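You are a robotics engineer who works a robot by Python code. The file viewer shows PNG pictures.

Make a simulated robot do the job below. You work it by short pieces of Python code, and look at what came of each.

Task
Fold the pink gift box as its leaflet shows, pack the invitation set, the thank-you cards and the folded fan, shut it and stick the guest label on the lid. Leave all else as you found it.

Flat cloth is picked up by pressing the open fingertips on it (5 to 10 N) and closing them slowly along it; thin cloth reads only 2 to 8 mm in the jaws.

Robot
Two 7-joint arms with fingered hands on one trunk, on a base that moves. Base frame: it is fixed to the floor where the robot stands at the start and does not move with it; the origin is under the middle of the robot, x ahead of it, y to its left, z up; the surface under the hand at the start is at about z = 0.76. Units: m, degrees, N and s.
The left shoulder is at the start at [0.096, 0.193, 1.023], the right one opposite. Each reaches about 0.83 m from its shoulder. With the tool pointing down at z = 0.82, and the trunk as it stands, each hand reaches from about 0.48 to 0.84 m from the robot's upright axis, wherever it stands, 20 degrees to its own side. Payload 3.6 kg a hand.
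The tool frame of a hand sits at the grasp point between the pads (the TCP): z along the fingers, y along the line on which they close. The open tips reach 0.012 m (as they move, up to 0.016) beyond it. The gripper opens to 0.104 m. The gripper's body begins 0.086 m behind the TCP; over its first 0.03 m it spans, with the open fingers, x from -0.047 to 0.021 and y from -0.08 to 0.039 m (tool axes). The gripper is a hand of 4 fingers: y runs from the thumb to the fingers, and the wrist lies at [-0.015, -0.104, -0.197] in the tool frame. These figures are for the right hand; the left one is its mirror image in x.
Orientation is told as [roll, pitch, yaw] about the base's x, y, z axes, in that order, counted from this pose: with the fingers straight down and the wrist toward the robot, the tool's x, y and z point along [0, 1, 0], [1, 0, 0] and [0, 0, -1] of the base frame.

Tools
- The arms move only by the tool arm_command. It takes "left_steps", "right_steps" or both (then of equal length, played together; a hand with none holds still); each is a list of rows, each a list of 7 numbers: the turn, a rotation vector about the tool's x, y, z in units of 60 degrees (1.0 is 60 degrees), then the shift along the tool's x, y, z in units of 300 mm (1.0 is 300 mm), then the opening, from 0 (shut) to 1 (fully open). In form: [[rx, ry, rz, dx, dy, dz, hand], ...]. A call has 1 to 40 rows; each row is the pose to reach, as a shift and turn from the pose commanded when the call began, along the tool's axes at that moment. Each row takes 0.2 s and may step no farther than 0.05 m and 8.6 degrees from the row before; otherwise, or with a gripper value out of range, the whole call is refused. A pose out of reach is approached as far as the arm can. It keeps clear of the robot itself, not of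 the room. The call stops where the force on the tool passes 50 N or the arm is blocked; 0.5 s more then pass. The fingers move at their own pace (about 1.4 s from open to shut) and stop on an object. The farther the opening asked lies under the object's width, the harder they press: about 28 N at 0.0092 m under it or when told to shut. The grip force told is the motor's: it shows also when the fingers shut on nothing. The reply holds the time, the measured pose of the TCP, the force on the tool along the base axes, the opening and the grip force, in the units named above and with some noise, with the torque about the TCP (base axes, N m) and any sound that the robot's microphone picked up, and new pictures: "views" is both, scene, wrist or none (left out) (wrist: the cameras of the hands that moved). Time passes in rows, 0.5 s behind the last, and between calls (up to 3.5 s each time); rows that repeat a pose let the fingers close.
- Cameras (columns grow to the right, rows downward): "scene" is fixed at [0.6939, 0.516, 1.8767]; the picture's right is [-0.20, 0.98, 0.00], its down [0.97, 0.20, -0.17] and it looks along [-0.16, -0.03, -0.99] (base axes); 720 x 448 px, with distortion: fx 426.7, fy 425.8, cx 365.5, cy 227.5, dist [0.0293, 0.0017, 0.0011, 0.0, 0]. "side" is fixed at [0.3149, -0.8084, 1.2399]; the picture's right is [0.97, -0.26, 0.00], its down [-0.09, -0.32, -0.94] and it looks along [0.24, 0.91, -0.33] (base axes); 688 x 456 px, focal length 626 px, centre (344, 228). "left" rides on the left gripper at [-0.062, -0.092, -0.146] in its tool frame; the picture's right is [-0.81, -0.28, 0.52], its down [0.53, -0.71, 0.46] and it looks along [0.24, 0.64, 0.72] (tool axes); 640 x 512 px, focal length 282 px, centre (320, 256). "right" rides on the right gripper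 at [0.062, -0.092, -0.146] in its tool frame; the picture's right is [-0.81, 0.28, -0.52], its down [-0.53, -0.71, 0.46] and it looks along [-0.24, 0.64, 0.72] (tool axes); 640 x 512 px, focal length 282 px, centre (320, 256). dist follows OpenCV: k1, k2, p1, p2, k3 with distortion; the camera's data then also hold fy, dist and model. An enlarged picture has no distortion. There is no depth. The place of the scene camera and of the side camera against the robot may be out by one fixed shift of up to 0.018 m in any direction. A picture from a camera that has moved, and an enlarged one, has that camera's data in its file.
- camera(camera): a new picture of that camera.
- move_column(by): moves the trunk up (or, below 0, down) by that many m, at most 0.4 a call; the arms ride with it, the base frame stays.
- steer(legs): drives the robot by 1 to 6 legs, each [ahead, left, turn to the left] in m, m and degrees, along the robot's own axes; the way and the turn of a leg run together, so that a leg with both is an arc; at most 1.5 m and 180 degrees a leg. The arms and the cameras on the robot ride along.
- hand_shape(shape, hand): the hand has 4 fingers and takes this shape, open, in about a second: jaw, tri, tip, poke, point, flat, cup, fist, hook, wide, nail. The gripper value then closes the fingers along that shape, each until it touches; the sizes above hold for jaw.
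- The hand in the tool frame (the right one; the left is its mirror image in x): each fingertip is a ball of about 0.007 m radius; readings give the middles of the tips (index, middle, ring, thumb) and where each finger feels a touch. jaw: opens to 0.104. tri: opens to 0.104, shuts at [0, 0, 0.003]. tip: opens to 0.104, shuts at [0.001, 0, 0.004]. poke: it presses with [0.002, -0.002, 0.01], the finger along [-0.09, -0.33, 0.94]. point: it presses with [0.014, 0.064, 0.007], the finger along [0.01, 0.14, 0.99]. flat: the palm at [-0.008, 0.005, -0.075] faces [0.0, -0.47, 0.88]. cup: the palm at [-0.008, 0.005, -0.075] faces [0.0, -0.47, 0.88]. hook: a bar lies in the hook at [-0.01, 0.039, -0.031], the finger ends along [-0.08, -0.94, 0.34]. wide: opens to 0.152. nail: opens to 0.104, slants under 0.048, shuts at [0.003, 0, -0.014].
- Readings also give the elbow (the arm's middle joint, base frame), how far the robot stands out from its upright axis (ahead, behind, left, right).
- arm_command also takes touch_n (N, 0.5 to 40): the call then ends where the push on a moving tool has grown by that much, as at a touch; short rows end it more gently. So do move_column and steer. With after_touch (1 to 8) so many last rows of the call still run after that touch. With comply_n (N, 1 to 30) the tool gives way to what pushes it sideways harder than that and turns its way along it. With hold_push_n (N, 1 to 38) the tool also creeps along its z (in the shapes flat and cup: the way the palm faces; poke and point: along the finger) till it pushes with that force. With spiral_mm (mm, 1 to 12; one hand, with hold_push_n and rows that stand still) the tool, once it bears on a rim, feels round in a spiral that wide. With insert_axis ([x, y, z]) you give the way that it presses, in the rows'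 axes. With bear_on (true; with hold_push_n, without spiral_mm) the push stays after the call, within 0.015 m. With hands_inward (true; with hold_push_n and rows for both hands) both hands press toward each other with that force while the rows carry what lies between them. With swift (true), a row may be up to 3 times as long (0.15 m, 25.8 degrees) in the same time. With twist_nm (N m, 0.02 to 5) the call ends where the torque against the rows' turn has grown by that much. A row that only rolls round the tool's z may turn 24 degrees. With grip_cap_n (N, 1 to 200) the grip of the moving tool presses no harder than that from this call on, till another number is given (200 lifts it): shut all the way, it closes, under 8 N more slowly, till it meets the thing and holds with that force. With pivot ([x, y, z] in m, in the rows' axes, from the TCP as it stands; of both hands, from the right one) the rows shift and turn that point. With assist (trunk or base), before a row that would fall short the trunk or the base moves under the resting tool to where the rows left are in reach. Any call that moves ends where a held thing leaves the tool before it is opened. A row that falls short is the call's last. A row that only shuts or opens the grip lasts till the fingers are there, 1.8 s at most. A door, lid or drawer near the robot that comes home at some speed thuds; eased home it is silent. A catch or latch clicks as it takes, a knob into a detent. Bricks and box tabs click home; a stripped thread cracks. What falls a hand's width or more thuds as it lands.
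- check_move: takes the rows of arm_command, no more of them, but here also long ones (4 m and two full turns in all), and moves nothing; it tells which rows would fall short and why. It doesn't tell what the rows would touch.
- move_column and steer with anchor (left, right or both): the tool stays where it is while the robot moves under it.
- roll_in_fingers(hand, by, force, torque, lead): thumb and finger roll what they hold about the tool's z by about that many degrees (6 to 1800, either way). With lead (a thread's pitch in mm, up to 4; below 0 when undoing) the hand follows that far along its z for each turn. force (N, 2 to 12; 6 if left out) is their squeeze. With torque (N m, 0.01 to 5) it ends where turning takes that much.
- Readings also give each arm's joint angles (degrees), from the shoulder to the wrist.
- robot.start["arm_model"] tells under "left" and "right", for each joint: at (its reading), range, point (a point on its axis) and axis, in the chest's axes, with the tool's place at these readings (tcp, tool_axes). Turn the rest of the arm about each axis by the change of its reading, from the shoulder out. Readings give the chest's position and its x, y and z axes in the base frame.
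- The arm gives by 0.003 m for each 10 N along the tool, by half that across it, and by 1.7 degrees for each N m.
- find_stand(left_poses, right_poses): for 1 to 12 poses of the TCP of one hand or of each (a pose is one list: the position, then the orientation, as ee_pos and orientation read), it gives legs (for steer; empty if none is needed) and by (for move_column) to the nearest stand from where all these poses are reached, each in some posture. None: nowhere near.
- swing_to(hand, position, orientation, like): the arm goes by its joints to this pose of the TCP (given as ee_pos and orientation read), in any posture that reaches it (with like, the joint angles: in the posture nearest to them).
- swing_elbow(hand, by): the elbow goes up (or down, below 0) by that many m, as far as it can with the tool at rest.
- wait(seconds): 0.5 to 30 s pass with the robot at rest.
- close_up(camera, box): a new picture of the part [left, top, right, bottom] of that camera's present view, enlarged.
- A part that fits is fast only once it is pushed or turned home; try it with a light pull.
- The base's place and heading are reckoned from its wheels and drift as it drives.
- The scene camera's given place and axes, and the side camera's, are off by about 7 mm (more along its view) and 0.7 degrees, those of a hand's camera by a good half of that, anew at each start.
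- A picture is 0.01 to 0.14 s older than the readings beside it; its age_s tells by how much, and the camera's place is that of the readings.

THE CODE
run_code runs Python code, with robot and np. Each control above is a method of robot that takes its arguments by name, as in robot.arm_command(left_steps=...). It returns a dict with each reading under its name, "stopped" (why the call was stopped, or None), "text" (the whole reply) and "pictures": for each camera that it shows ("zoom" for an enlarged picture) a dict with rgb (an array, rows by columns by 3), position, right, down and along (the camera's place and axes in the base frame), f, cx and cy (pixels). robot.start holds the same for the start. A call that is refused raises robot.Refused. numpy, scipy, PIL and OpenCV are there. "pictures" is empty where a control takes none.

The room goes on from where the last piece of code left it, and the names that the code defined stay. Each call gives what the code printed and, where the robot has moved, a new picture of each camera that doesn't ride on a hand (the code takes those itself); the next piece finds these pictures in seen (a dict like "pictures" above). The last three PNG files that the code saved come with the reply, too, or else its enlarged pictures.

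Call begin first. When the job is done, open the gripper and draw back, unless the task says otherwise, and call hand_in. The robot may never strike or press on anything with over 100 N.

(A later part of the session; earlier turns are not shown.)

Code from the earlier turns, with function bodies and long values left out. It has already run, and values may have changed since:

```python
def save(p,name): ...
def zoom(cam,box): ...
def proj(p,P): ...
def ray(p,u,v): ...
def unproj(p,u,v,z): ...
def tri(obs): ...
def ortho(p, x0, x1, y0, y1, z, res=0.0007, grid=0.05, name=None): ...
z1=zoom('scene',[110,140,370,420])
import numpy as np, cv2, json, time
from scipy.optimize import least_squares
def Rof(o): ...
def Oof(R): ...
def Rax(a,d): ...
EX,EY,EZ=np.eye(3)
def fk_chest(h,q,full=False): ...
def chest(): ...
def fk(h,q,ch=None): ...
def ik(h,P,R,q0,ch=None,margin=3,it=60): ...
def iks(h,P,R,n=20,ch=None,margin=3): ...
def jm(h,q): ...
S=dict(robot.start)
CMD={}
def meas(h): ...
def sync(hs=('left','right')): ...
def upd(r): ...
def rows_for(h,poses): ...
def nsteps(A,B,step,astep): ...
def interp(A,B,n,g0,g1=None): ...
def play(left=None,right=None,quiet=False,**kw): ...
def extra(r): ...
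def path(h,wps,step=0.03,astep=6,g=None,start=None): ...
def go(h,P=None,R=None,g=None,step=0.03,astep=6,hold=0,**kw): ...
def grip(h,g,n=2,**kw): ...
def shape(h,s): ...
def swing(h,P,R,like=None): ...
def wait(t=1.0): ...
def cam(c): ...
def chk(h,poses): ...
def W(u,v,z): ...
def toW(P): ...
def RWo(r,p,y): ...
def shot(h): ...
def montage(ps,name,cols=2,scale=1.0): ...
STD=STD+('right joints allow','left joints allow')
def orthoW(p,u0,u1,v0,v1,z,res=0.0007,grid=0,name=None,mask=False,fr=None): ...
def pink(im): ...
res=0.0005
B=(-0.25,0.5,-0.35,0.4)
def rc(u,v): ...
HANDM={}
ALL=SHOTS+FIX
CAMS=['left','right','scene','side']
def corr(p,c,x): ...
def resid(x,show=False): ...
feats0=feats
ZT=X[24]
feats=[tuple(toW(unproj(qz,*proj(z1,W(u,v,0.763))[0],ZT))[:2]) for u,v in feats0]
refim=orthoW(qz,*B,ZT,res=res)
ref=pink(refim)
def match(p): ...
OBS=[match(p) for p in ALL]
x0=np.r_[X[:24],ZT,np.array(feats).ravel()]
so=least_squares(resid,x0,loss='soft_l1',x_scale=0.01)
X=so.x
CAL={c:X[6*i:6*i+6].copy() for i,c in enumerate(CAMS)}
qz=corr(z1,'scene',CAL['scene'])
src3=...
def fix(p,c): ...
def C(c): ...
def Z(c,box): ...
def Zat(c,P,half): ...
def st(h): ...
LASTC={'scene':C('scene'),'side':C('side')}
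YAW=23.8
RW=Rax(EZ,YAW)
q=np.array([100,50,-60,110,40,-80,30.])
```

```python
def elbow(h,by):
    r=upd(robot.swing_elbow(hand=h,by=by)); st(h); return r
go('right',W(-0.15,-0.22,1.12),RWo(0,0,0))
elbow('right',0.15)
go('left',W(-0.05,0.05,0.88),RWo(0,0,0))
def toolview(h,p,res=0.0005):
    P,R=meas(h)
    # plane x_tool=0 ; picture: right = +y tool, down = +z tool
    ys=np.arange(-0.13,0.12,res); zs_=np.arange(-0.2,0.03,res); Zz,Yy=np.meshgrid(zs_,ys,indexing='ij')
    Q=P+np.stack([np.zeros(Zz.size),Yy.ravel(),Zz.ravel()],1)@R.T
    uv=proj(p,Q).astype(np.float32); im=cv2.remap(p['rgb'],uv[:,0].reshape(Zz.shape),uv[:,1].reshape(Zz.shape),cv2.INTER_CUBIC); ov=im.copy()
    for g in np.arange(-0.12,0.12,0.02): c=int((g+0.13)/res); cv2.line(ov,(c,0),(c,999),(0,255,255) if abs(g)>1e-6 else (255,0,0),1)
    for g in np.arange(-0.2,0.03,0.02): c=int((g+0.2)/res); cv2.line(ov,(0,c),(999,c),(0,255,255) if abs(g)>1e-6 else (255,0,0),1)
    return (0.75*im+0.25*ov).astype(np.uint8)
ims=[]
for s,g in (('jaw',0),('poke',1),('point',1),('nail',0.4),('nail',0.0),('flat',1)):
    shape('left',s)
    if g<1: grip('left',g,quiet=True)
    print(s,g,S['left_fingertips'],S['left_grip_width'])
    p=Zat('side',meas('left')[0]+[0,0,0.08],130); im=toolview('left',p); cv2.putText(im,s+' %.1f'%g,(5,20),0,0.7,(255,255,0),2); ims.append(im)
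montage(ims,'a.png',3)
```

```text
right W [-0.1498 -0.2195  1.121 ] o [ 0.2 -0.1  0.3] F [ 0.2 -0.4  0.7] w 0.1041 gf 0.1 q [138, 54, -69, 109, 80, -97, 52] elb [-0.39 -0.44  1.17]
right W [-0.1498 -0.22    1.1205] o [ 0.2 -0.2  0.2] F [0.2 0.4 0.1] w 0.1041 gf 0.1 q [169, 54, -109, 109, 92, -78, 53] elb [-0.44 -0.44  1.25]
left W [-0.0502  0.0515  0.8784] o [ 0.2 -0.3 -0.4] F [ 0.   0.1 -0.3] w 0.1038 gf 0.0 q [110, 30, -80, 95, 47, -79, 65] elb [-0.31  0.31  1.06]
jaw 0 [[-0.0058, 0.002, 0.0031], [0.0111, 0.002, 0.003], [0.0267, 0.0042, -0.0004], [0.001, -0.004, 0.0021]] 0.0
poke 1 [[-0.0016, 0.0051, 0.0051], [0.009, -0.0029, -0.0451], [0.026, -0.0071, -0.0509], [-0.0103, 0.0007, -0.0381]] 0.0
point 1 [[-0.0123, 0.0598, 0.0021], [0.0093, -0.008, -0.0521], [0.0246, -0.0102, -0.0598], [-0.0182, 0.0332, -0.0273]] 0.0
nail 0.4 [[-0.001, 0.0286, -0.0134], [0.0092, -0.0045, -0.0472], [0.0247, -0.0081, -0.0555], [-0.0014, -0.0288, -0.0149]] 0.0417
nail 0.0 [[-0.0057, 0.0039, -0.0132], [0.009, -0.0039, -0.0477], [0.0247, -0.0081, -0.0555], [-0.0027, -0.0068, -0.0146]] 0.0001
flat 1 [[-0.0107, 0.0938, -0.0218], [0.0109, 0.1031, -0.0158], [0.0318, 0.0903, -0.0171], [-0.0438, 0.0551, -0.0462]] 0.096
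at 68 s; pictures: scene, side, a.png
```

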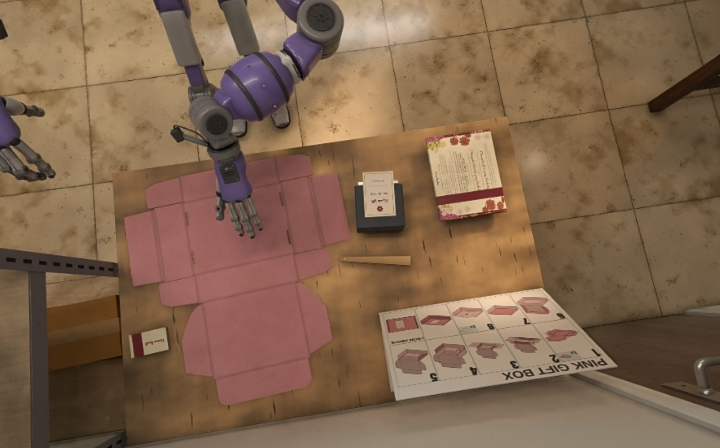

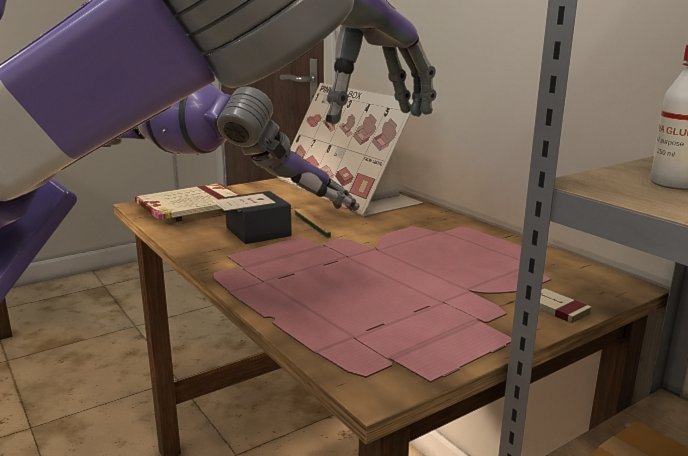

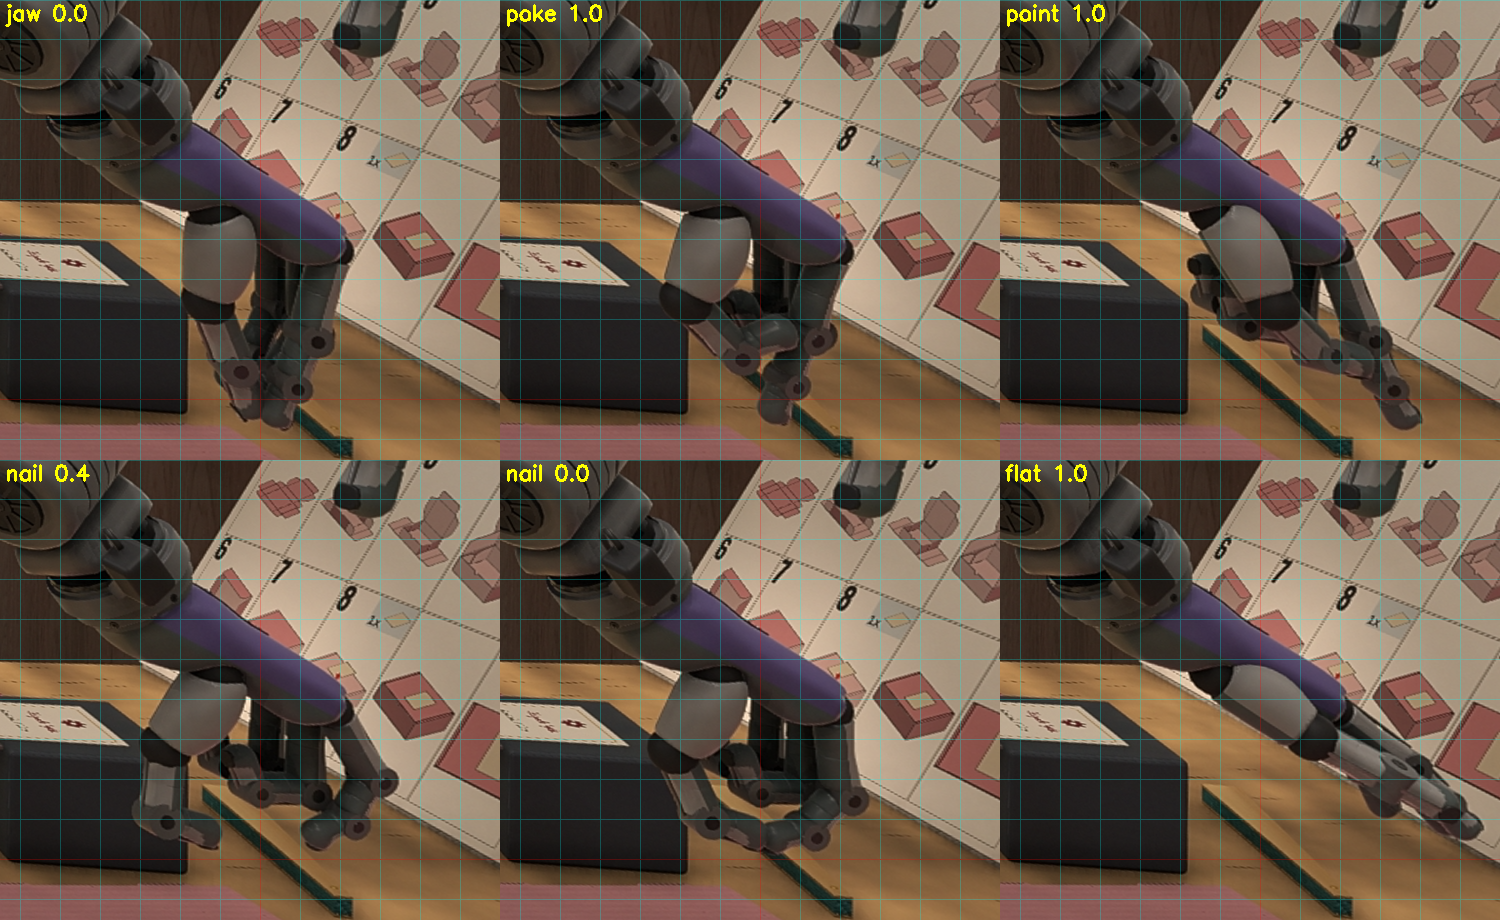

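```python
shape('left','poke')
def tip(h,i=0):
    P,R=meas(h); return P+R@np.array(S[h+'_fingertips'][i])
def tipto(h,T,R,i=0): return np.asarray(T)-R@np.array(S[h+'_fingertips'][i])
RL=RWo(0,0,-45)
go('left',tipto('left',W(-0.02,0.06,0.79),RL),RL)
r=go('left',tipto('left',W(-0.02,0.06,0.755),RL),RL,step=0.003,touch_n=3)
print(r['text'])
print(toW(tip('left')))
```

```text
left W [-0.0188  0.0639  0.7948] o [  0.   -0.2 -45. ] F [ 0.2 -0.4  1.3] w 0.0 gf 0.0 q [103, 31, -80, 72, 78, -48, -6] elb [-0.32  0.31  1.02]
  >> left_touch: [[-0.0051, 0.0037, 0.0113], -, -, -] | stopped in row 10 (left hand): the force on the tool changed by as much as was asked; the commanded pose now lies on the row's line, as far along as the tool got
  stopped: stopped in row 10 (left hand): the force on the tool changed by as much as was asked; the commanded pose now lies on the row's line, as far along as the tool got
left W [-0.0188  0.0606  0.7745] o [  0.   -0.2 -44.9] F [0.3 0.2 0.6] w 0.0 gf 0.0 q [101, 30, -80, 70, 78, -47, -7] elb [-0.32  0.3   1.01]
time: 73.0
left_ee_pos: [0.5351, 0.2107, 0.7745]
left_orientation: [0.0, -0.2, -21.1]
left_force: [0.2, 0.3, 0.6]
left_moment: [-0.03, 0.0, 0.01]
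left_grip_width: 0.0
left_gripper_force: 0.0
left_shape: poke
left_fingertips: [[-0.002, -0.0002, 0.0037], [0.0086, -0.0035, -0.047], [0.0253, -0.0068, -0.0553], [-0.006, -0.003, -0.0406]]
left_touch: [[-0.0051, 0.0037, 0.0113], -, -, -]
left_joint angles: [101.2, 29.5, -79.6, 69.7, 77.5, -46.6, -7.2]
left_elbow: [0.1621, 0.3103, 1.0112]
right_ee_pos: [0.5283, -0.099, 1.1208]
right_orientation: [0.2, -0.2, 24.0]
right_force: [-0.4, 0.3, -1.6]
right_moment: [0.03, 0.02, -0.02]
right_grip_width: 0.1041
right_gripper_force: 0.0
right_shape: jaw
right_fingertips: [[0.006, 0.0583, 0.0031], [-0.0111, 0.0595, 0.0043], [-0.0282, 0.0604, -0.0007], [0.0006, -0.0596, 0.0019]]
right_joint angles: [168.4, 54.3, -108.5, 108.9, 91.7, -77.5, 53.2]
right_elbow: [0.3497, -0.4205, 1.2486]
left joints allow a turn about the tool's z of: [40.0, -120.0]
trunk travel left (down, up): [-0.341, 0.195]
robot x, y, heading: [-0.034, -0.1218, 23.7]
stands out: [0.706, 0.276, 0.393, 0.502]
chest position: [0.0273, -0.095, 1.1192]
chest axes: [[0.7759, 0.3392, -0.5319], [-0.4005, 0.9163, 0.0], [0.4873, 0.213, 0.8468]]
stopped in row 10 (left hand): the force on the tool changed by as much as was asked; the commanded pose now lies on the row's line, as far along as the tool got
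[-0.0203  0.0593  0.7708]
at 73 s; pictures: scene, side
```

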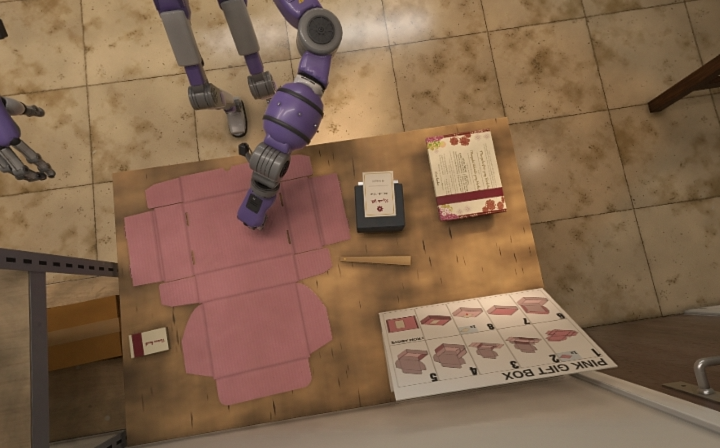

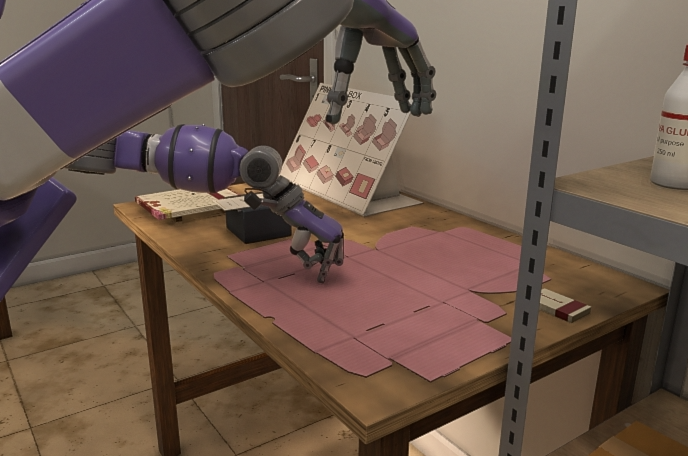

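```python
ZT=0.760
STD=STD+('stopped in row',)
r=play(left=[(CMD['left'][0],CMD['left'][1],1.0)]*8,hold_push_n=10,bear_on=True)
shape('right','nail'); grip('right',0.42,n=4)
print(S['right_fingertips'])
RR=RWo(0,-5,0)
NT=np.array([0.001,-0.022,-0.006])
Pn=W(-0.178,-0.06,ZT+0.015)-RR@NT
ps=path('right',[(Pn+[0,0,0.15],RR),(Pn,RR)])
print(chk('right',ps))
play(right=ps)
a=Zat('side',W(-0.17,-0.06,0.78),70); b=C('right'); montage([a,b],'a.png')
```

```text
>> left_touch: [[-0.0054, 0.0037, 0.0112], -, -, -]
left W [-0.0187  0.0609  0.7743] o [ -0.1  -0.9 -44.9] F [ 1.8 -2.2 11.2] w 0.0 gf 0.1 q [101, 30, -79, 70, 78, -46, -8] elb [-0.32  0.31  1.01]
  >> left_touch: [[-0.0058, 0.003, 0.0117], -, -, -]
  >> left_touch: [[-0.0065, -0.0074, 0.0066], -, -, -]
right W [-0.149  -0.2207  1.1208] o [ 0.3 -0.2  0.2] F [ 0.4 -0.2  0.3] w 0.044 gf 0.0 q [168, 54, -108, 109, 92, -78, 53] elb [-0.44 -0.44  1.25]
[[0.0014, 0.029, -0.014], [-0.0082, -0.0033, -0.0475], [-0.0249, -0.0061, -0.055], [0.0008, -0.0301, -0.0145]]
every row is in reach
right fingertips at the last pose, as now bent (base frame): [[0.485, 0.058, 0.789], [0.456, 0.034, 0.819], [0.46, 0.018, 0.826], [0.431, 0.034, 0.784]]
  >> left_touch: [[-0.0066, -0.0088, 0.0067], -, -, -]
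right W [-0.1527 -0.0643  0.772 ] o [ 0.1 -5.2  0. ] F [-0.4  0.2 -0.2] w 0.044 gf 0.1 q [118, 30, -115, 115, 29, -72, 105] elb [-0.31 -0.34  1.07]
at 82 s; pictures: scene, side, a.png
```

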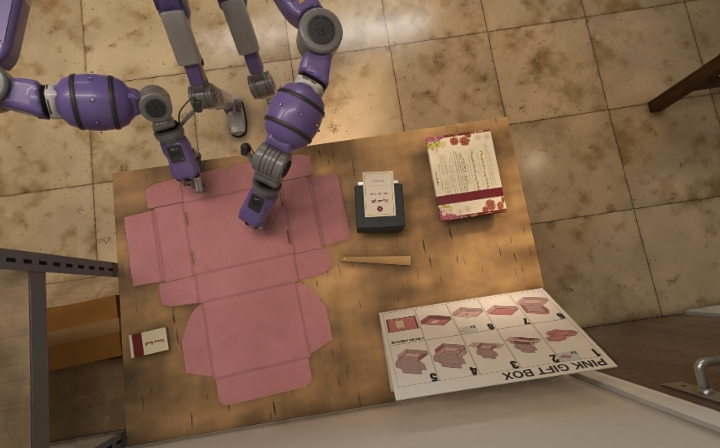

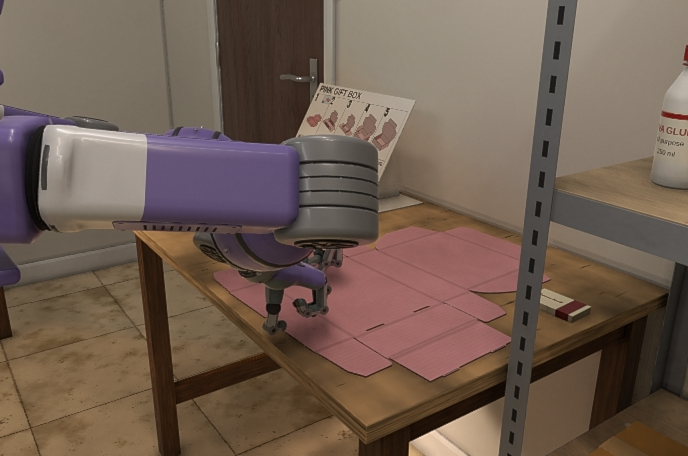

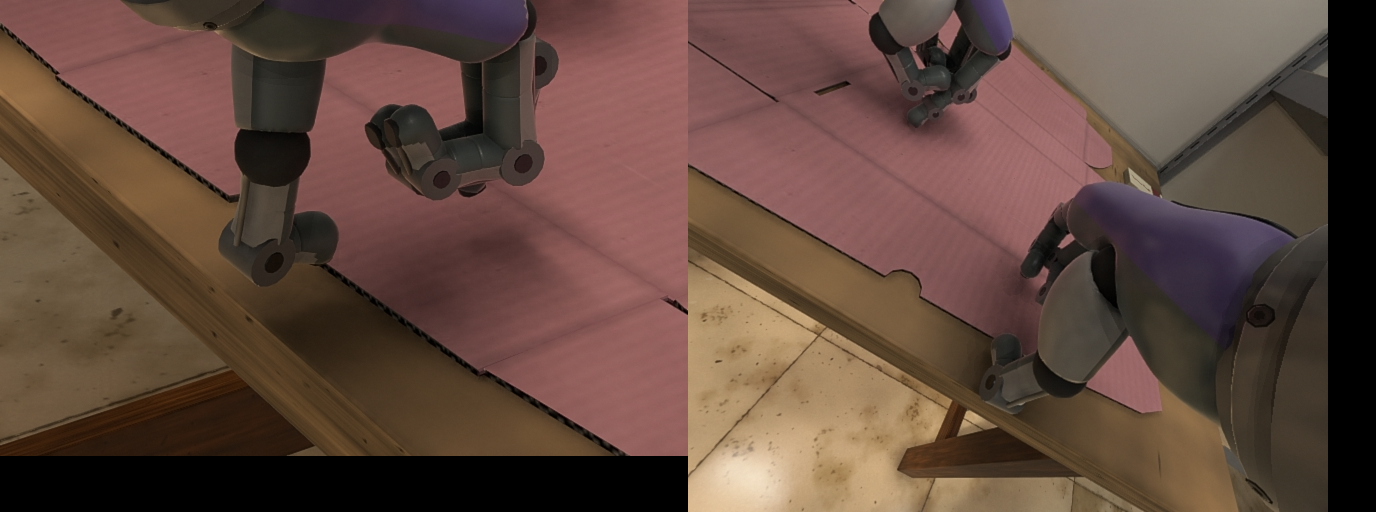

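```python
st('left'); print(S['left_fingertips'])
r=go('right',CMD['right'][0]-[0,0,0.02],step=0.002,touch_n=2.5)
print(S['right_fingertips'])
a=Zat('side',W(-0.17,-0.06,0.77),57); b=Z('right',[260,290,400,402]); montage([a,b],'a.png')
```

```text
left W [-0.0198  0.0627  0.7699] o [ -0.1  -0.4 -45. ] F [ 2.8 -1.3  9.8] w 0.0 gf 0.1 q [100, 30, -79, 69, 77, -46, -8] elb [-0.32  0.31  1.01]
[[-0.0042, -0.0084, -0.0021], [0.0086, -0.0035, -0.047], [0.0253, -0.0068, -0.0553], [-0.0058, -0.0044, -0.0413]]
  >> left_touch: [[-0.0071, -0.0083, 0.0076], -, -, -]
  stopped: stopped in row 10 (right hand): the force on the tool changed by as much as was asked; the commanded pose now lies on the row's line, as far along as the tool got
right W [-0.1538 -0.0602  0.7561] o [ 0.2 -5.2  0. ] F [ 0.   0.5 -0.9] w 0.044 gf 0.0 q [115, 29, -115, 113, 27, -72, 105] elb [-0.31 -0.34  1.07]
[[0.0014, 0.029, -0.014], [-0.0082, -0.0033, -0.0475], [-0.0249, -0.0061, -0.055], [0.0008, -0.0301, -0.0145]]
at 84 s; pictures: scene, side, a.png
```

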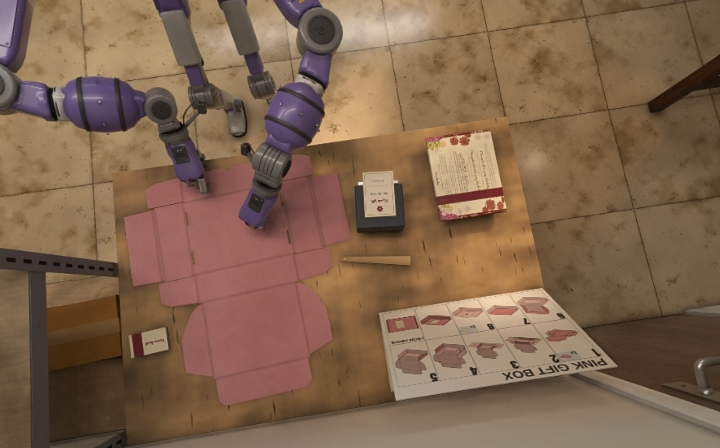

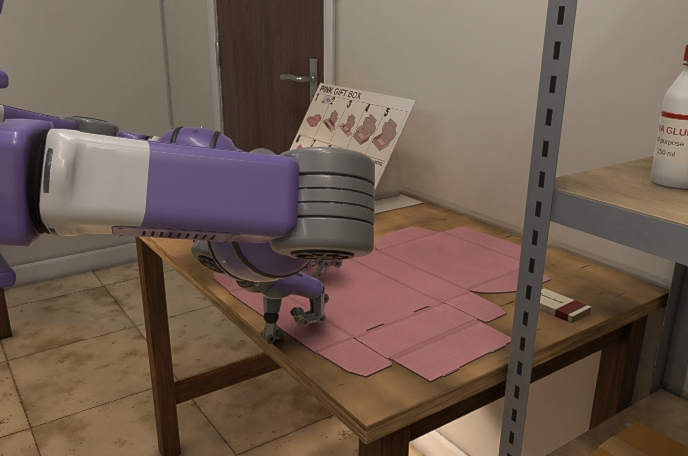

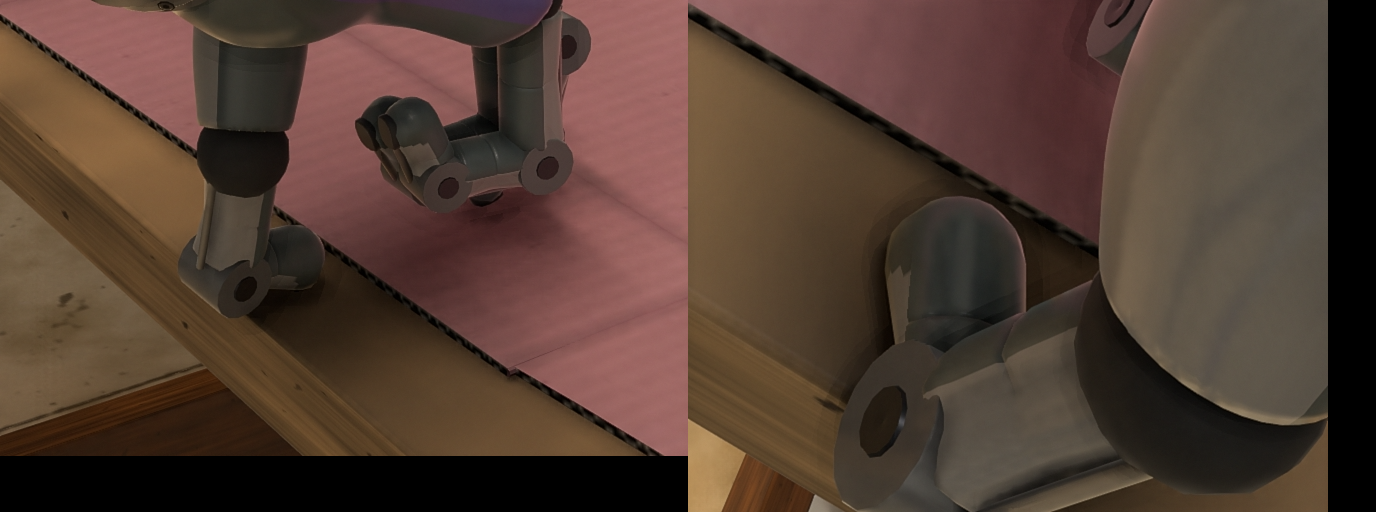

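```python
def extra(r):
    o=[l for l in r['text'].split('\n') if l.strip() and not l.startswith(STD)]
    return ' | '.join(o)
def st(h):
    P,R=meas(h)
    print(h,'W',toW(P).round(4),'o',Oof(RW.T@R).round(1),'F',(np.array(S[h+'_force'])@RW).round(1),'w',S[h+'_grip_width'],'gf',S[h+'_gripper_force'],'q',np.round(S[h+'_joint angles']).astype(int).tolist(),'T',S.get(h+'_touch'))
def upd(r):
    for h in ('left','right'): S[h+'_touch']=None
    for k,v in r.items():
        if k not in ('pictures',): S[k]=v
    return r
def dW(u,v,z): return RW@np.array([u,v,z])
go('right',W(-0.154,-0.06,0.7547),RR,hold=3)
for k in range(4):
    go('right',CMD['right'][0]+dW(0.003,0,0),RR,step=0.0015,hold=3)
print(S['right_fingertips'])
a=Zat('side',W(-0.17,-0.06,0.77),57); b=Z('right',[260,290,400,402]); montage([a,b],'a.png')
```

```text
right W [-0.1557 -0.0606  0.7558] o [-0.2 -5.1 -0. ] F [0.2 0.5 3.3] w 0.0434 gf 0.0 q [115, 29, -115, 113, 28, -72, 105] T [None, None, None, [-0.0016, -0.0327, -0.0068]]
right W [-0.1526 -0.0595  0.7551] o [-0.2 -5.   0. ] F [-2.1  0.   3.5] w 0.0434 gf 0.0 q [115, 29, -115, 112, 28, -72, 105] T [None, None, None, [-0.0022, -0.0316, -0.007]]
right W [-0.1495 -0.0592  0.7559] o [-0.2 -5.   0.1] F [-1.5  0.3  3.5] w 0.0434 gf 0.0 q [115, 29, -115, 112, 28, -72, 104] T [None, None, None, [-0.0019, -0.0323, -0.0074]]
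right W [-0.1468 -0.0583  0.7554] o [-0.2 -5.   0.1] F [-0.9 -0.3  4.9] w 0.0439 gf 0.0 q [115, 28, -114, 111, 28, -71, 104] T [None, None, None, [-0.0028, -0.0324, -0.0071]]
right W [-0.1436 -0.0602  0.7562] o [-0.2 -5.   0.1] F [-3.7 -1.   4.2] w 0.0435 gf 0.0 q [115, 29, -114, 110, 29, -71, 103] T [None, None, None, [-0.0015, -0.0297, -0.0071]]
[[0.0014, 0.029, -0.014], [-0.0082, -0.0033, -0.0475], [-0.0249, -0.0061, -0.055], [0.0015, -0.0298, -0.0155]]
at 91 s; pictures: scene, side, a.png
```

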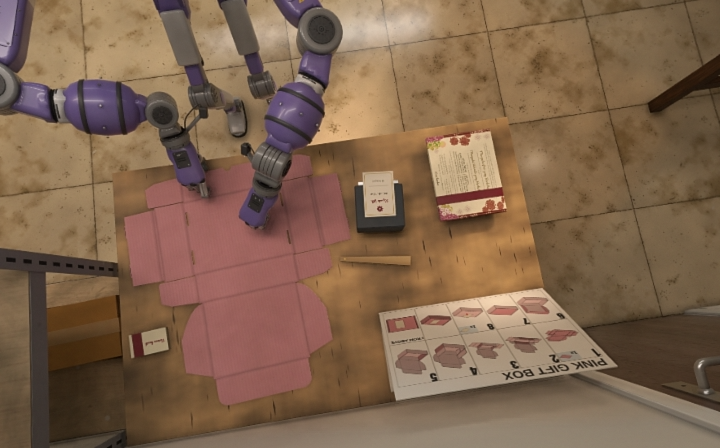

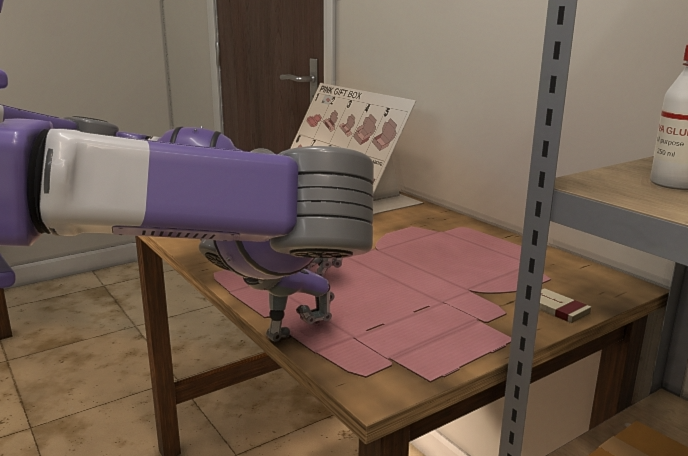

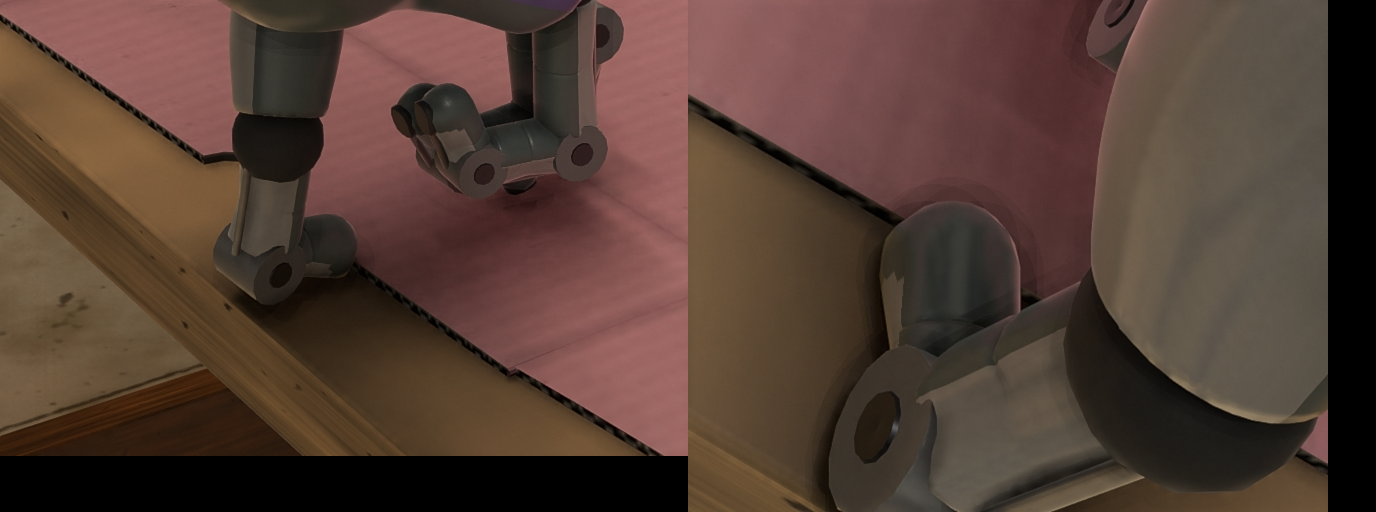

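```python
go('right',CMD['right'][0]+dW(0.002,0,0),RR,step=0.001,hold=3)
a=Zat('side',W(-0.17,-0.06,0.77),57)
for k in range(3):
    go('right',CMD['right'][0]+dW(0.0005,0,0.003),RR,step=0.001,hold=3)
print(S['right_fingertips'])
b=Zat('side',W(-0.17,-0.06,0.77),57); montage([a,b],'a.png')
```

```text
right W [-0.1437 -0.0598  0.756 ] o [-0.2 -4.9  0. ] F [-5.4  0.9  4.2] w 0.0434 gf 0.0 q [115, 29, -114, 110, 29, -71, 103] T [None, None, None, [-0.002, -0.0283, -0.0074]]
right W [-0.1396 -0.0613  0.7561] o [-0.2 -5.1  0.1] F [-4.2 -1.1  0. ] w 0.0439 gf 0.1 q [115, 29, -114, 110, 29, -70, 103] T [None, None, None, [-0.0027, -0.0248, -0.0069]]
right W [-0.1414 -0.0613  0.7593] o [-0.2 -5.1  0.2] F [-3.5 -1.5 -0.2] w 0.0437 gf 0.0 q [116, 29, -114, 110, 29, -71, 103] T [None, None, None, [-0.0025, -0.0243, -0.0064]]
right W [-0.1395 -0.0597  0.7626] o [-0.2 -5.1  0.2] F [-3.8 -0.6 -1. ] w 0.0441 gf 0.1 q [116, 29, -114, 111, 29, -71, 102] T [None, None, None, [-0.0026, -0.0252, -0.0052]]
[[0.0014, 0.029, -0.014], [-0.0082, -0.0033, -0.0475], [-0.0249, -0.0061, -0.055], [0.0008, -0.0301, -0.0144]]
at 98 s; pictures: scene, side, a.png
```

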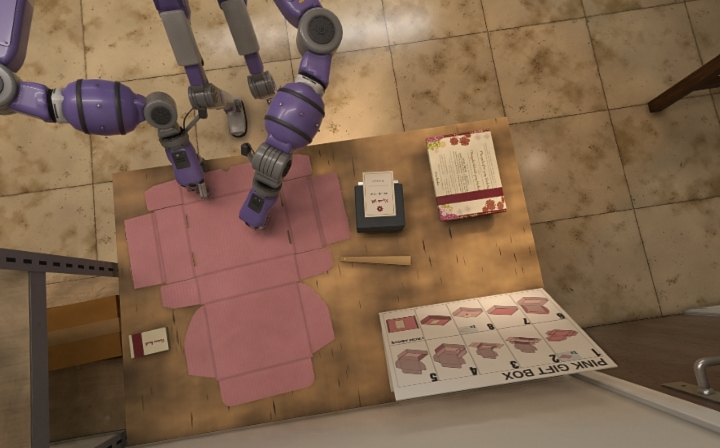

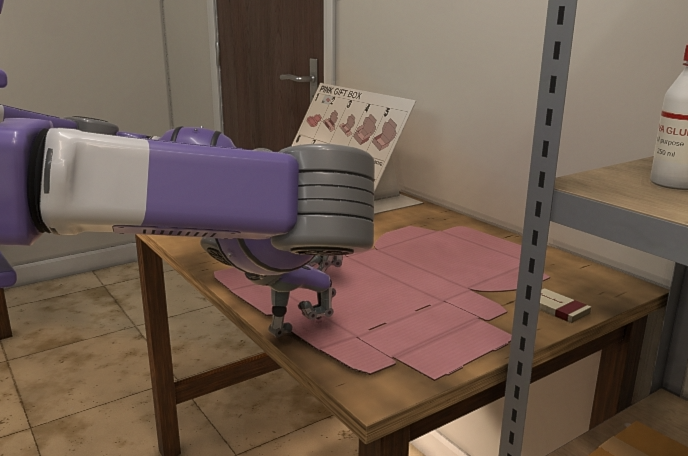

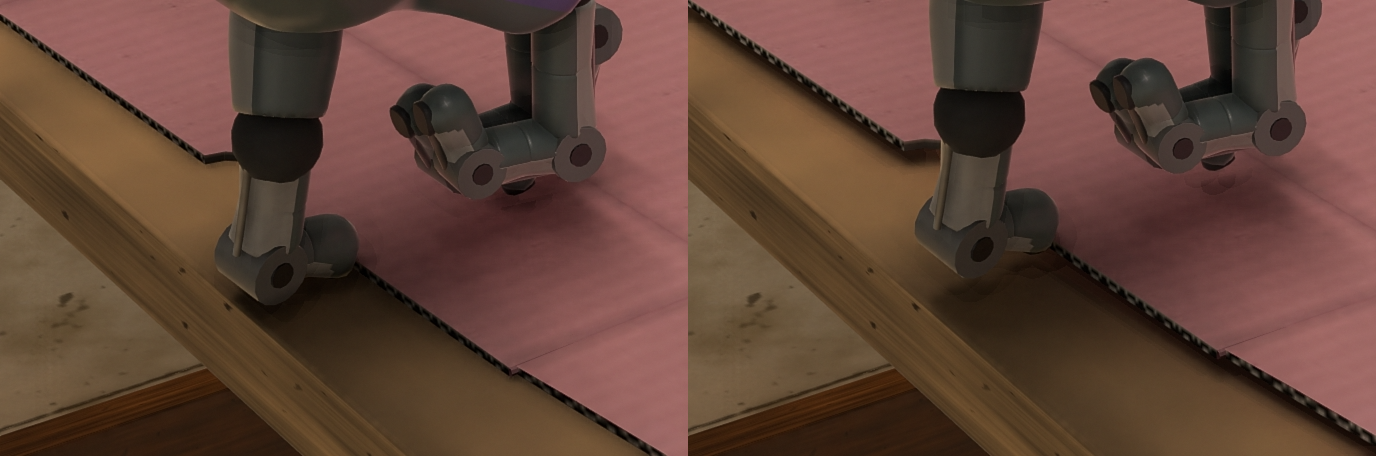

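```python
NT=np.array([-0.0025,-0.0245,-0.006])
def arcP(uh,v,r,th): 
    t=np.radians(th); return W(uh-r*np.cos(t),v,0.7615+r*np.sin(t))
uh=-0.0905
for th in (10,16,24,34,45):
    go('right',arcP(uh,-0.0625,0.0735,th)-RR@NT,RR,step=0.003,hold=4)
a=Zat('side',W(-0.12,-0.06,0.79),100); b=C('right'); montage([a,b],'a.png')
```

```text
right W [-0.1376 -0.0583  0.7699] o [-0.2 -5.2  0.1] F [ 0.6  0.1 -0.5] w 0.0441 gf 0.2 q [116, 29, -113, 111, 30, -71, 102] T None
right W [-0.1364 -0.0596  0.7768] o [-0.2 -5.2  0.1] F [ 0.1  0.2 -0.1] w 0.0441 gf 0.0 q [118, 29, -114, 111, 32, -71, 102] T None
right W [-0.1324 -0.0604  0.7872] o [-0.2 -5.2  0.1] F [ 0.2 -0.4  0.1] w 0.0441 gf 0.0 q [119, 29, -113, 112, 33, -71, 101] T None
right W [-0.1266 -0.0595  0.798 ] o [-0.2 -5.2  0.1] F [ 0.  -0.2 -0.3] w 0.0441 gf 0.1 q [120, 29, -112, 111, 35, -71, 99] T None
right W [-0.1191 -0.0594  0.8092] o [-0.2 -5.2  0.1] F [-0.1 -0.2  0.4] w 0.0441 gf 0.1 q [121, 29, -111, 110, 37, -70, 98] T None
at 107 s; pictures: scene, side, a.png
```

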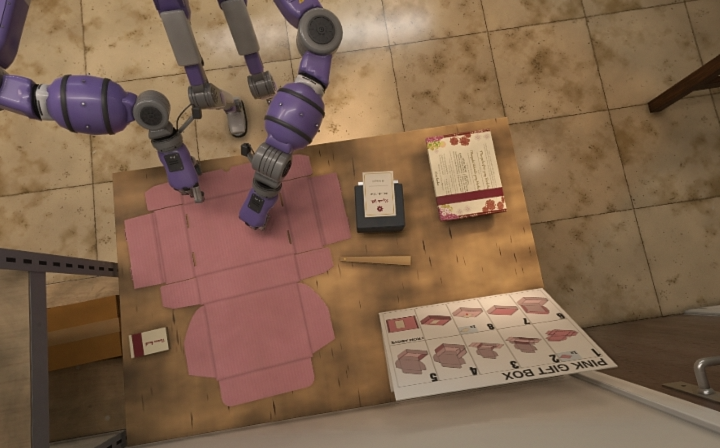

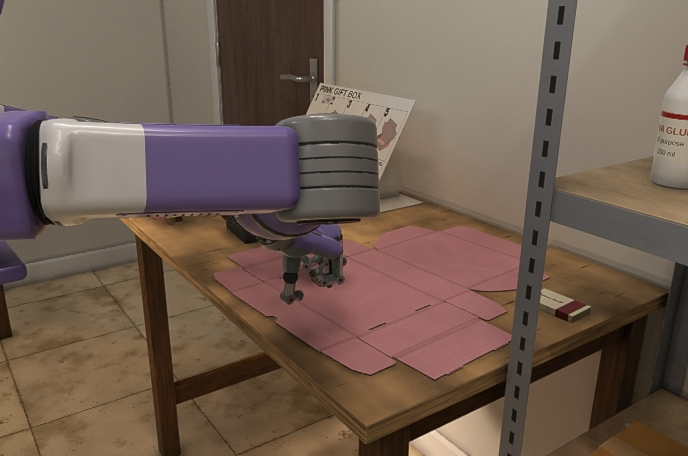

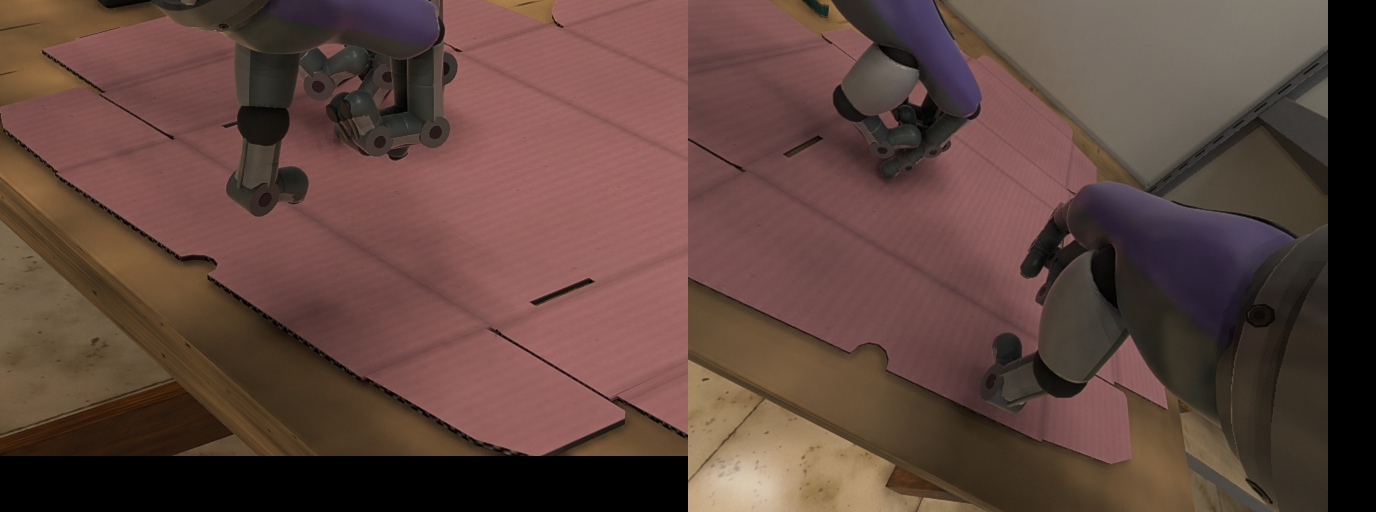

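```python
src4=r'''
def mir(P): return [(u,-v) for u,v in P]
def miru(P): return [(-u,v) for u,v in P]
EAR=[(0.099,0.128),(0.099,0.216),(0.103,0.22),(0.152,0.22),(0.163,0.195),(0.168,0.128)]
FLAP=[(0.174,0.12),(0.18,0.138),(0.197,0.155),(0.22,0.17),(0.253,0.184),(0.331,0.184),(0.354,0.12)]
OUT=[(0.098,0.1315),(0.098,0.2055),(-0.098,0.2055),(-0.098,0.1315)]
SPI=[(0.094,0.2055),(0.094,0.2125),(-0.094,0.2125),(-0.094,0.2055)]
INN=[(0.094,0.2125),(0.092,0.2825),(0.068,0.2825),(0.067,0.2855),(0.037,0.2855),(0.036,0.2825),(-0.036,0.2825),(-0.037,0.2855),(-0.067,0.2855),(-0.068,0.2825),(-0.092,0.2825),(-0.094,0.2125)]
PAN={ # parent, hinge point, outward direction, polygon
'base':(None,None,None,[(0.096,0.1315),(0.096,-0.1315),(-0.096,-0.1315),(-0.096,0.1315)]),
'F':('base',(-0.096,0),(-1,0),[(-0.096,0.128),(-0.170,0.128),(-0.170,0.011),(-0.159,0),(-0.170,-0.011),(-0.170,-0.128),(-0.096,-0.128)]),
'B':('base',(0.096,0),(1,0),[(0.096,0.128),(0.1706,0.128),(0.1706,-0.128),(0.096,-0.128)]),
'eFL':('F',(0,0.128),(0,1),miru(EAR)),'eFR':('F',(0,-0.128),(0,-1),mir(miru(EAR))),
'eBL':('B',(0,0.128),(0,1),EAR),'eBR':('B',(0,-0.128),(0,-1),mir(EAR)),
'lid':('B',(0.1706,0),(1,0),[(0.1706,0.12),(0.361,0.12),(0.361,-0.12),(0.1706,-0.12)]),
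'tuck':('lid',(0.361,0),(1,0),[(0.361,0.115),(0.408,0.115),(0.422,0.109),(0.428,0.095),(0.428,-0.095),(0.422,-0.109),(0.408,-0.115),(0.361,-0.115)]),
'fL':('lid',(0,0.12),(0,1),FLAP),'fR':('lid',(0,-0.12),(0,-1),mir(FLAP)),
'oL':('base',(0,0.1315),(0,1),OUT),'sL':('oL',(0,0.2055),(0,1),SPI),'iL':('sL',(0,0.2125),(0,1),INN),
'oR':('base',(0,-0.1315),(0,-1),mir(OUT)),'sR':('oR',(0,-0.2055),(0,-1),mir(SPI)),'iR':('sR',(0,-0.2125),(0,-1),mir(INN)),
}
ZM=0.7615
def bframe(A=None):
    A=A or BOX
    return W(A['u'],A['v'],0), RW@Rax(EZ,A['yaw'])
def Bx(u,v,z,A=None):
    o,R=bframe(A); return o+R@np.array([u,v,z])
def toB(P):
    o,R=bframe(); return (np.asarray(P)-o)@R
def RBo(r,p,y): return bframe()[1]@Rof([r,p,y])
def dB(u,v,z): return bframe()[1]@np.array([u,v,z])
def ptf(n,A=None):
    A=A or BOX
    par,hp,d,_=PAN[n]
    if par is None:
        o,R=bframe(A); return R,o+[0,0,ZM+A.get('z',0)]
    R,t=ptf(par,A); ax=np.cross([d[0],d[1],0],EZ); Rh=Rax(ax,A.get(n,0)); hp=np.array([hp[0],hp[1],0.])
    return R@Rh, t+R@(hp-Rh@hp)
def pp(n,u,v,w=0,A=None):
    R,t=ptf(n,A); return t+R@np.array([u,v,w])
def overlay(p,A=None,w=0.0,only=None):
    im=np.ascontiguousarray(p['rgb']).copy(); ov=im.copy()
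    def draw(P,col):
        P=np.array(P); Q=np.vstack([P,P[:1]])
        for a,b in zip(Q[:-1],Q[1:]):
            if min((a-p['position'])@p['along'],(b-p['position'])@p['along'])<0.02: continue
            uv=np.clip(proj(p,[a,b]),-5000,5000); cv2.line(ov,tuple((uv[0]*16).astype(int)),tuple((uv[1]*16).astype(int)),col,1,cv2.LINE_AA,4)
    for n in PAN:
        if only and n not in only: continue
        draw([pp(n,u,v,w,A) for u,v in PAN[n][3]],(0,255,0))
    for su in (1,-1):
        for sv in (1,-1): draw([pp('base',su*u,sv*v,0.0015,A) for u,v in ((0.0335,0.1225),(0.0705,0.1225),(0.0705,0.1275),(0.0335,0.1275))],(0,255,255))
    return (0.45*im+0.55*ov).astype(np.uint8)
def fitA(obs,keys,A=None,show=True):
    # obs: (picture, panel, (u,v,w), (px,py))
    A=dict(A or BOX); sc={k:(0.001 if k in 'uvz' else 1.0) for k in keys}
    def f(x):
        for k,xx in zip(keys,x): A[k]=xx*sc[k]
        out=[]
        for p,n,q,uv in obs:
            o,d=ray(p,*uv); out+=list(np.cross(pp(n,*q,A=A)-o,d)*1000)
        return np.array(out)
    so=least_squares(f,[A.get(k,0)/sc[k] for k in keys]); e=f(so.x)
    if show: print({k:round(float(A[k]),4) for k in keys},'res mm',np.linalg.norm(e.reshape(-1,3),axis=1).round(1))
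    return A
'''
open('lib4.py','w').write(src4); exec(src4)
BOX={'u':0.0,'v':0.0,'yaw':0.0}
RB=(-0.22,0.46,-0.32,0.32); RRES=0.0005
REF=pink(orthoW(qz,*RB,0.763,res=RRES))
FE={'sBL':(0.052,0.125),'sFL':(-0.052,0.125),'sBR':(0.052,-0.125),'sFR':(-0.052,-0.125),'tL':(0.42,0.108),'tR':(0.42,-0.108),'lL':(0.33,0.182),'lR':(0.33,-0.182),'iBL':(0.09,0.28),'iFL':(-0.09,0.28),'iBR':(0.09,-0.28),'iFR':(-0.09,-0.28),'nL':(0.172,0.135),'nR':(0.172,-0.135)}
def locate(ps,keys=None,s=24,thr=0.75):
    src_,dst=[],[]; o,R=bframe()
    for p in ps:
        im=cv2.GaussianBlur(pink(orthoW(p,*RB,0.763,res=RRES,fr=(o,R))),(0,0),1.5)
        for k,(u,v) in FE.items():
            if keys and k not in keys: continue
            r,c=int(round((RB[1]-u)/RRES)),int(round((RB[3]-v)/RRES)); hr,hc=(48,12) if k[0]=='s' else (30,30)
            T=cv2.GaussianBlur(REF,(0,0),1.5)[r-hr:r+hr+1,c-hc:c+hc+1]; I=im[r-hr-s:r+hr+s+1,c-hc-s:c+hc+s+1]
            if I.shape!=(2*(hr+s)+1,2*(hc+s)+1): continue
            _,mx,_,(x,y)=cv2.minMaxLoc(cv2.matchTemplate(I,T,cv2.TM_CCOEFF_NORMED))
            if mx>thr and 0<x<2*s and 0<y<2*s: src_.append((u,v)); dst.append(toW(Bx(u-(y-s)*RRES,v-(x-s)*RRES,0))[:2])
    if len(src_)<2: print('locate failed',src_); return
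    src_=np.array(src_);dst=np.array(dst)
    f=lambda x:(src_@Rax(EZ,x[2])[:2,:2].T+x[:2]/1000-dst).ravel()*1000
    so=least_squares(f,[BOX['u']*1000,BOX['v']*1000,BOX['yaw']],loss='cauchy')
    BOX.update(u=so.x[0]/1000,v=so.x[1]/1000,yaw=so.x[2]); print('box',np.round(so.x,1),'n',len(src_),np.linalg.norm(f(so.x).reshape(-1,2),axis=1).round(1))
zs=Z('scene',[110,140,370,420]); locate([zs]); locate([zs])
a=Z('side',[270,290,420,390])
BOX['F']=3
montage([overlay(zs,w=0.0015),overlay(a,w=0.0015)],'a.png')
```

```text
box [2.6 0.8 0.9] n 14 [0.2 0.9 0.1 0.  0.7 0.3 0.2 0.4 0.3 0.3 0.2 0.1 0.5 0.3]
box [2.6 0.9 0.9] n 14 [0.1 1.  0.1 0.1 0.1 0.4 0.1 0.1 0.1 0.  0.1 0.1 0.4 0.1]
at 107 s; pictures: a.png
```

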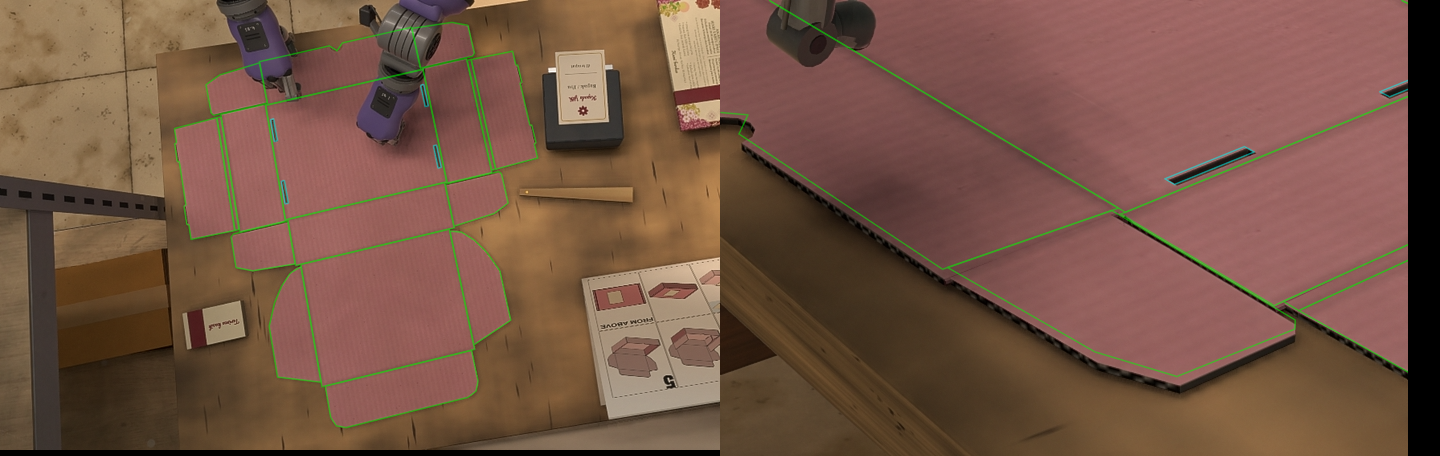

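```python
BOX['F']=0
go('right',W(-0.17,-0.08,0.81),RR)
go('left',CMD['left'][0]+[0,0,0.04],step=0.01)
shape('left','jaw'); wait(1)
RL=RBo(0,0,-65)
go('left',Bx(-0.01,0.055,0.79),RL)
go('left',Bx(-0.01,0.055,0.765),RL,step=0.003,touch_n=4)
play(left=[(CMD['left'][0],RL,1.0)]*10,hold_push_n=18,bear_on=True)
wait(1); st('left'); print(S['left_fingertips'])
RR=RBo(0,-3,0)
go('right',Bx(-0.176,-0.06,0.772)-RR@NT,RR)
go('right',Bx(-0.176,-0.06,0.755)-RR@NT,RR,step=0.002,touch_n=2.5)
print(toB(meas('right')[0]+meas('right')[1]@NT))
```

```text
right W [-0.1705 -0.079   0.81  ] o [-0.1 -5.   0.2] F [-0.3 -0.5  0.5] w 0.0441 gf 0.0 q [122, 35, -113, 123, 33, -76, 103] T None
left W [-0.0196  0.0647  0.8037] o [  0.   -0.1 -44.9] F [-0.3  0.5 -0.3] w 0.0 gf 0.1 q [103, 31, -78, 73, 77, -50, -6] T None
left W [-0.0104  0.0583  0.7808] o [  0.1   0.7 -64.6] F [ 0.4  0.8 -0.4] w 0.0977 gf 0.1 q [101, 22, -72, 52, 93, -58, -44] T None
  stopped: stopped in row 4 (left hand): the force on the tool changed by as much as was asked; the commanded pose now lies on the row's line, as far along as the tool got
left W [-0.0095  0.0583  0.7748] o [ -0.1   0.4 -64.3] F [0.2 0.  0.8] w 0.0982 gf 0.1 q [101, 22, -72, 51, 94, -57, -45] T [None, [0.0096, 0.0619, 0.0125], None, None]
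left W [-0.0085  0.0583  0.7726] o [  0.5  -1.8 -64.3] F [-6.7  5.7 18.6] w 0.0941 gf 0.2 q [99, 22, -70, 52, 94, -55, -47] T [None, [0.0078, 0.0606, 0.0116], None, [-0.0024, -0.0609, 0.0077]]
left W [-0.009   0.0584  0.773 ] o [  0.5  -1.1 -64.2] F [-3.1  3.4 18. ] w 0.0941 gf 0.0 q [100, 22, -71, 51, 94, -56, -46] T [None, [0.0087, 0.0644, 0.0112], None, [-0.0042, -0.0629, 0.0084]]
[[-0.0064, 0.0581, 0.0035], [0.0116, 0.0628, 0.0029], [0.0278, 0.06, -0.0005], [0.0002, -0.0572, 0.0006]]
right W [-0.1486 -0.0575  0.7658] o [-0.2 -3.1  0.9] F [-0.1  0.2 -0.8] w 0.0441 gf 0.1 q [117, 29, -114, 112, 32, -70, 102] T None
  stopped: stopped in row 8 (right hand): the force on the tool changed by as much as was asked; the commanded pose now lies on the row's line, as far along as the tool got
right W [-0.1476 -0.0585  0.7541] o [ 0.  -3.3  1. ] F [-0.9  1.1  1.6] w 0.0441 gf 0.1 q [115, 29, -114, 110, 30, -70, 102] T [[0.0052, 0.0242, -0.007], None, None, None]
[-0.176  -0.0595  0.7587]
at 124 s; pictures: scene, side
```

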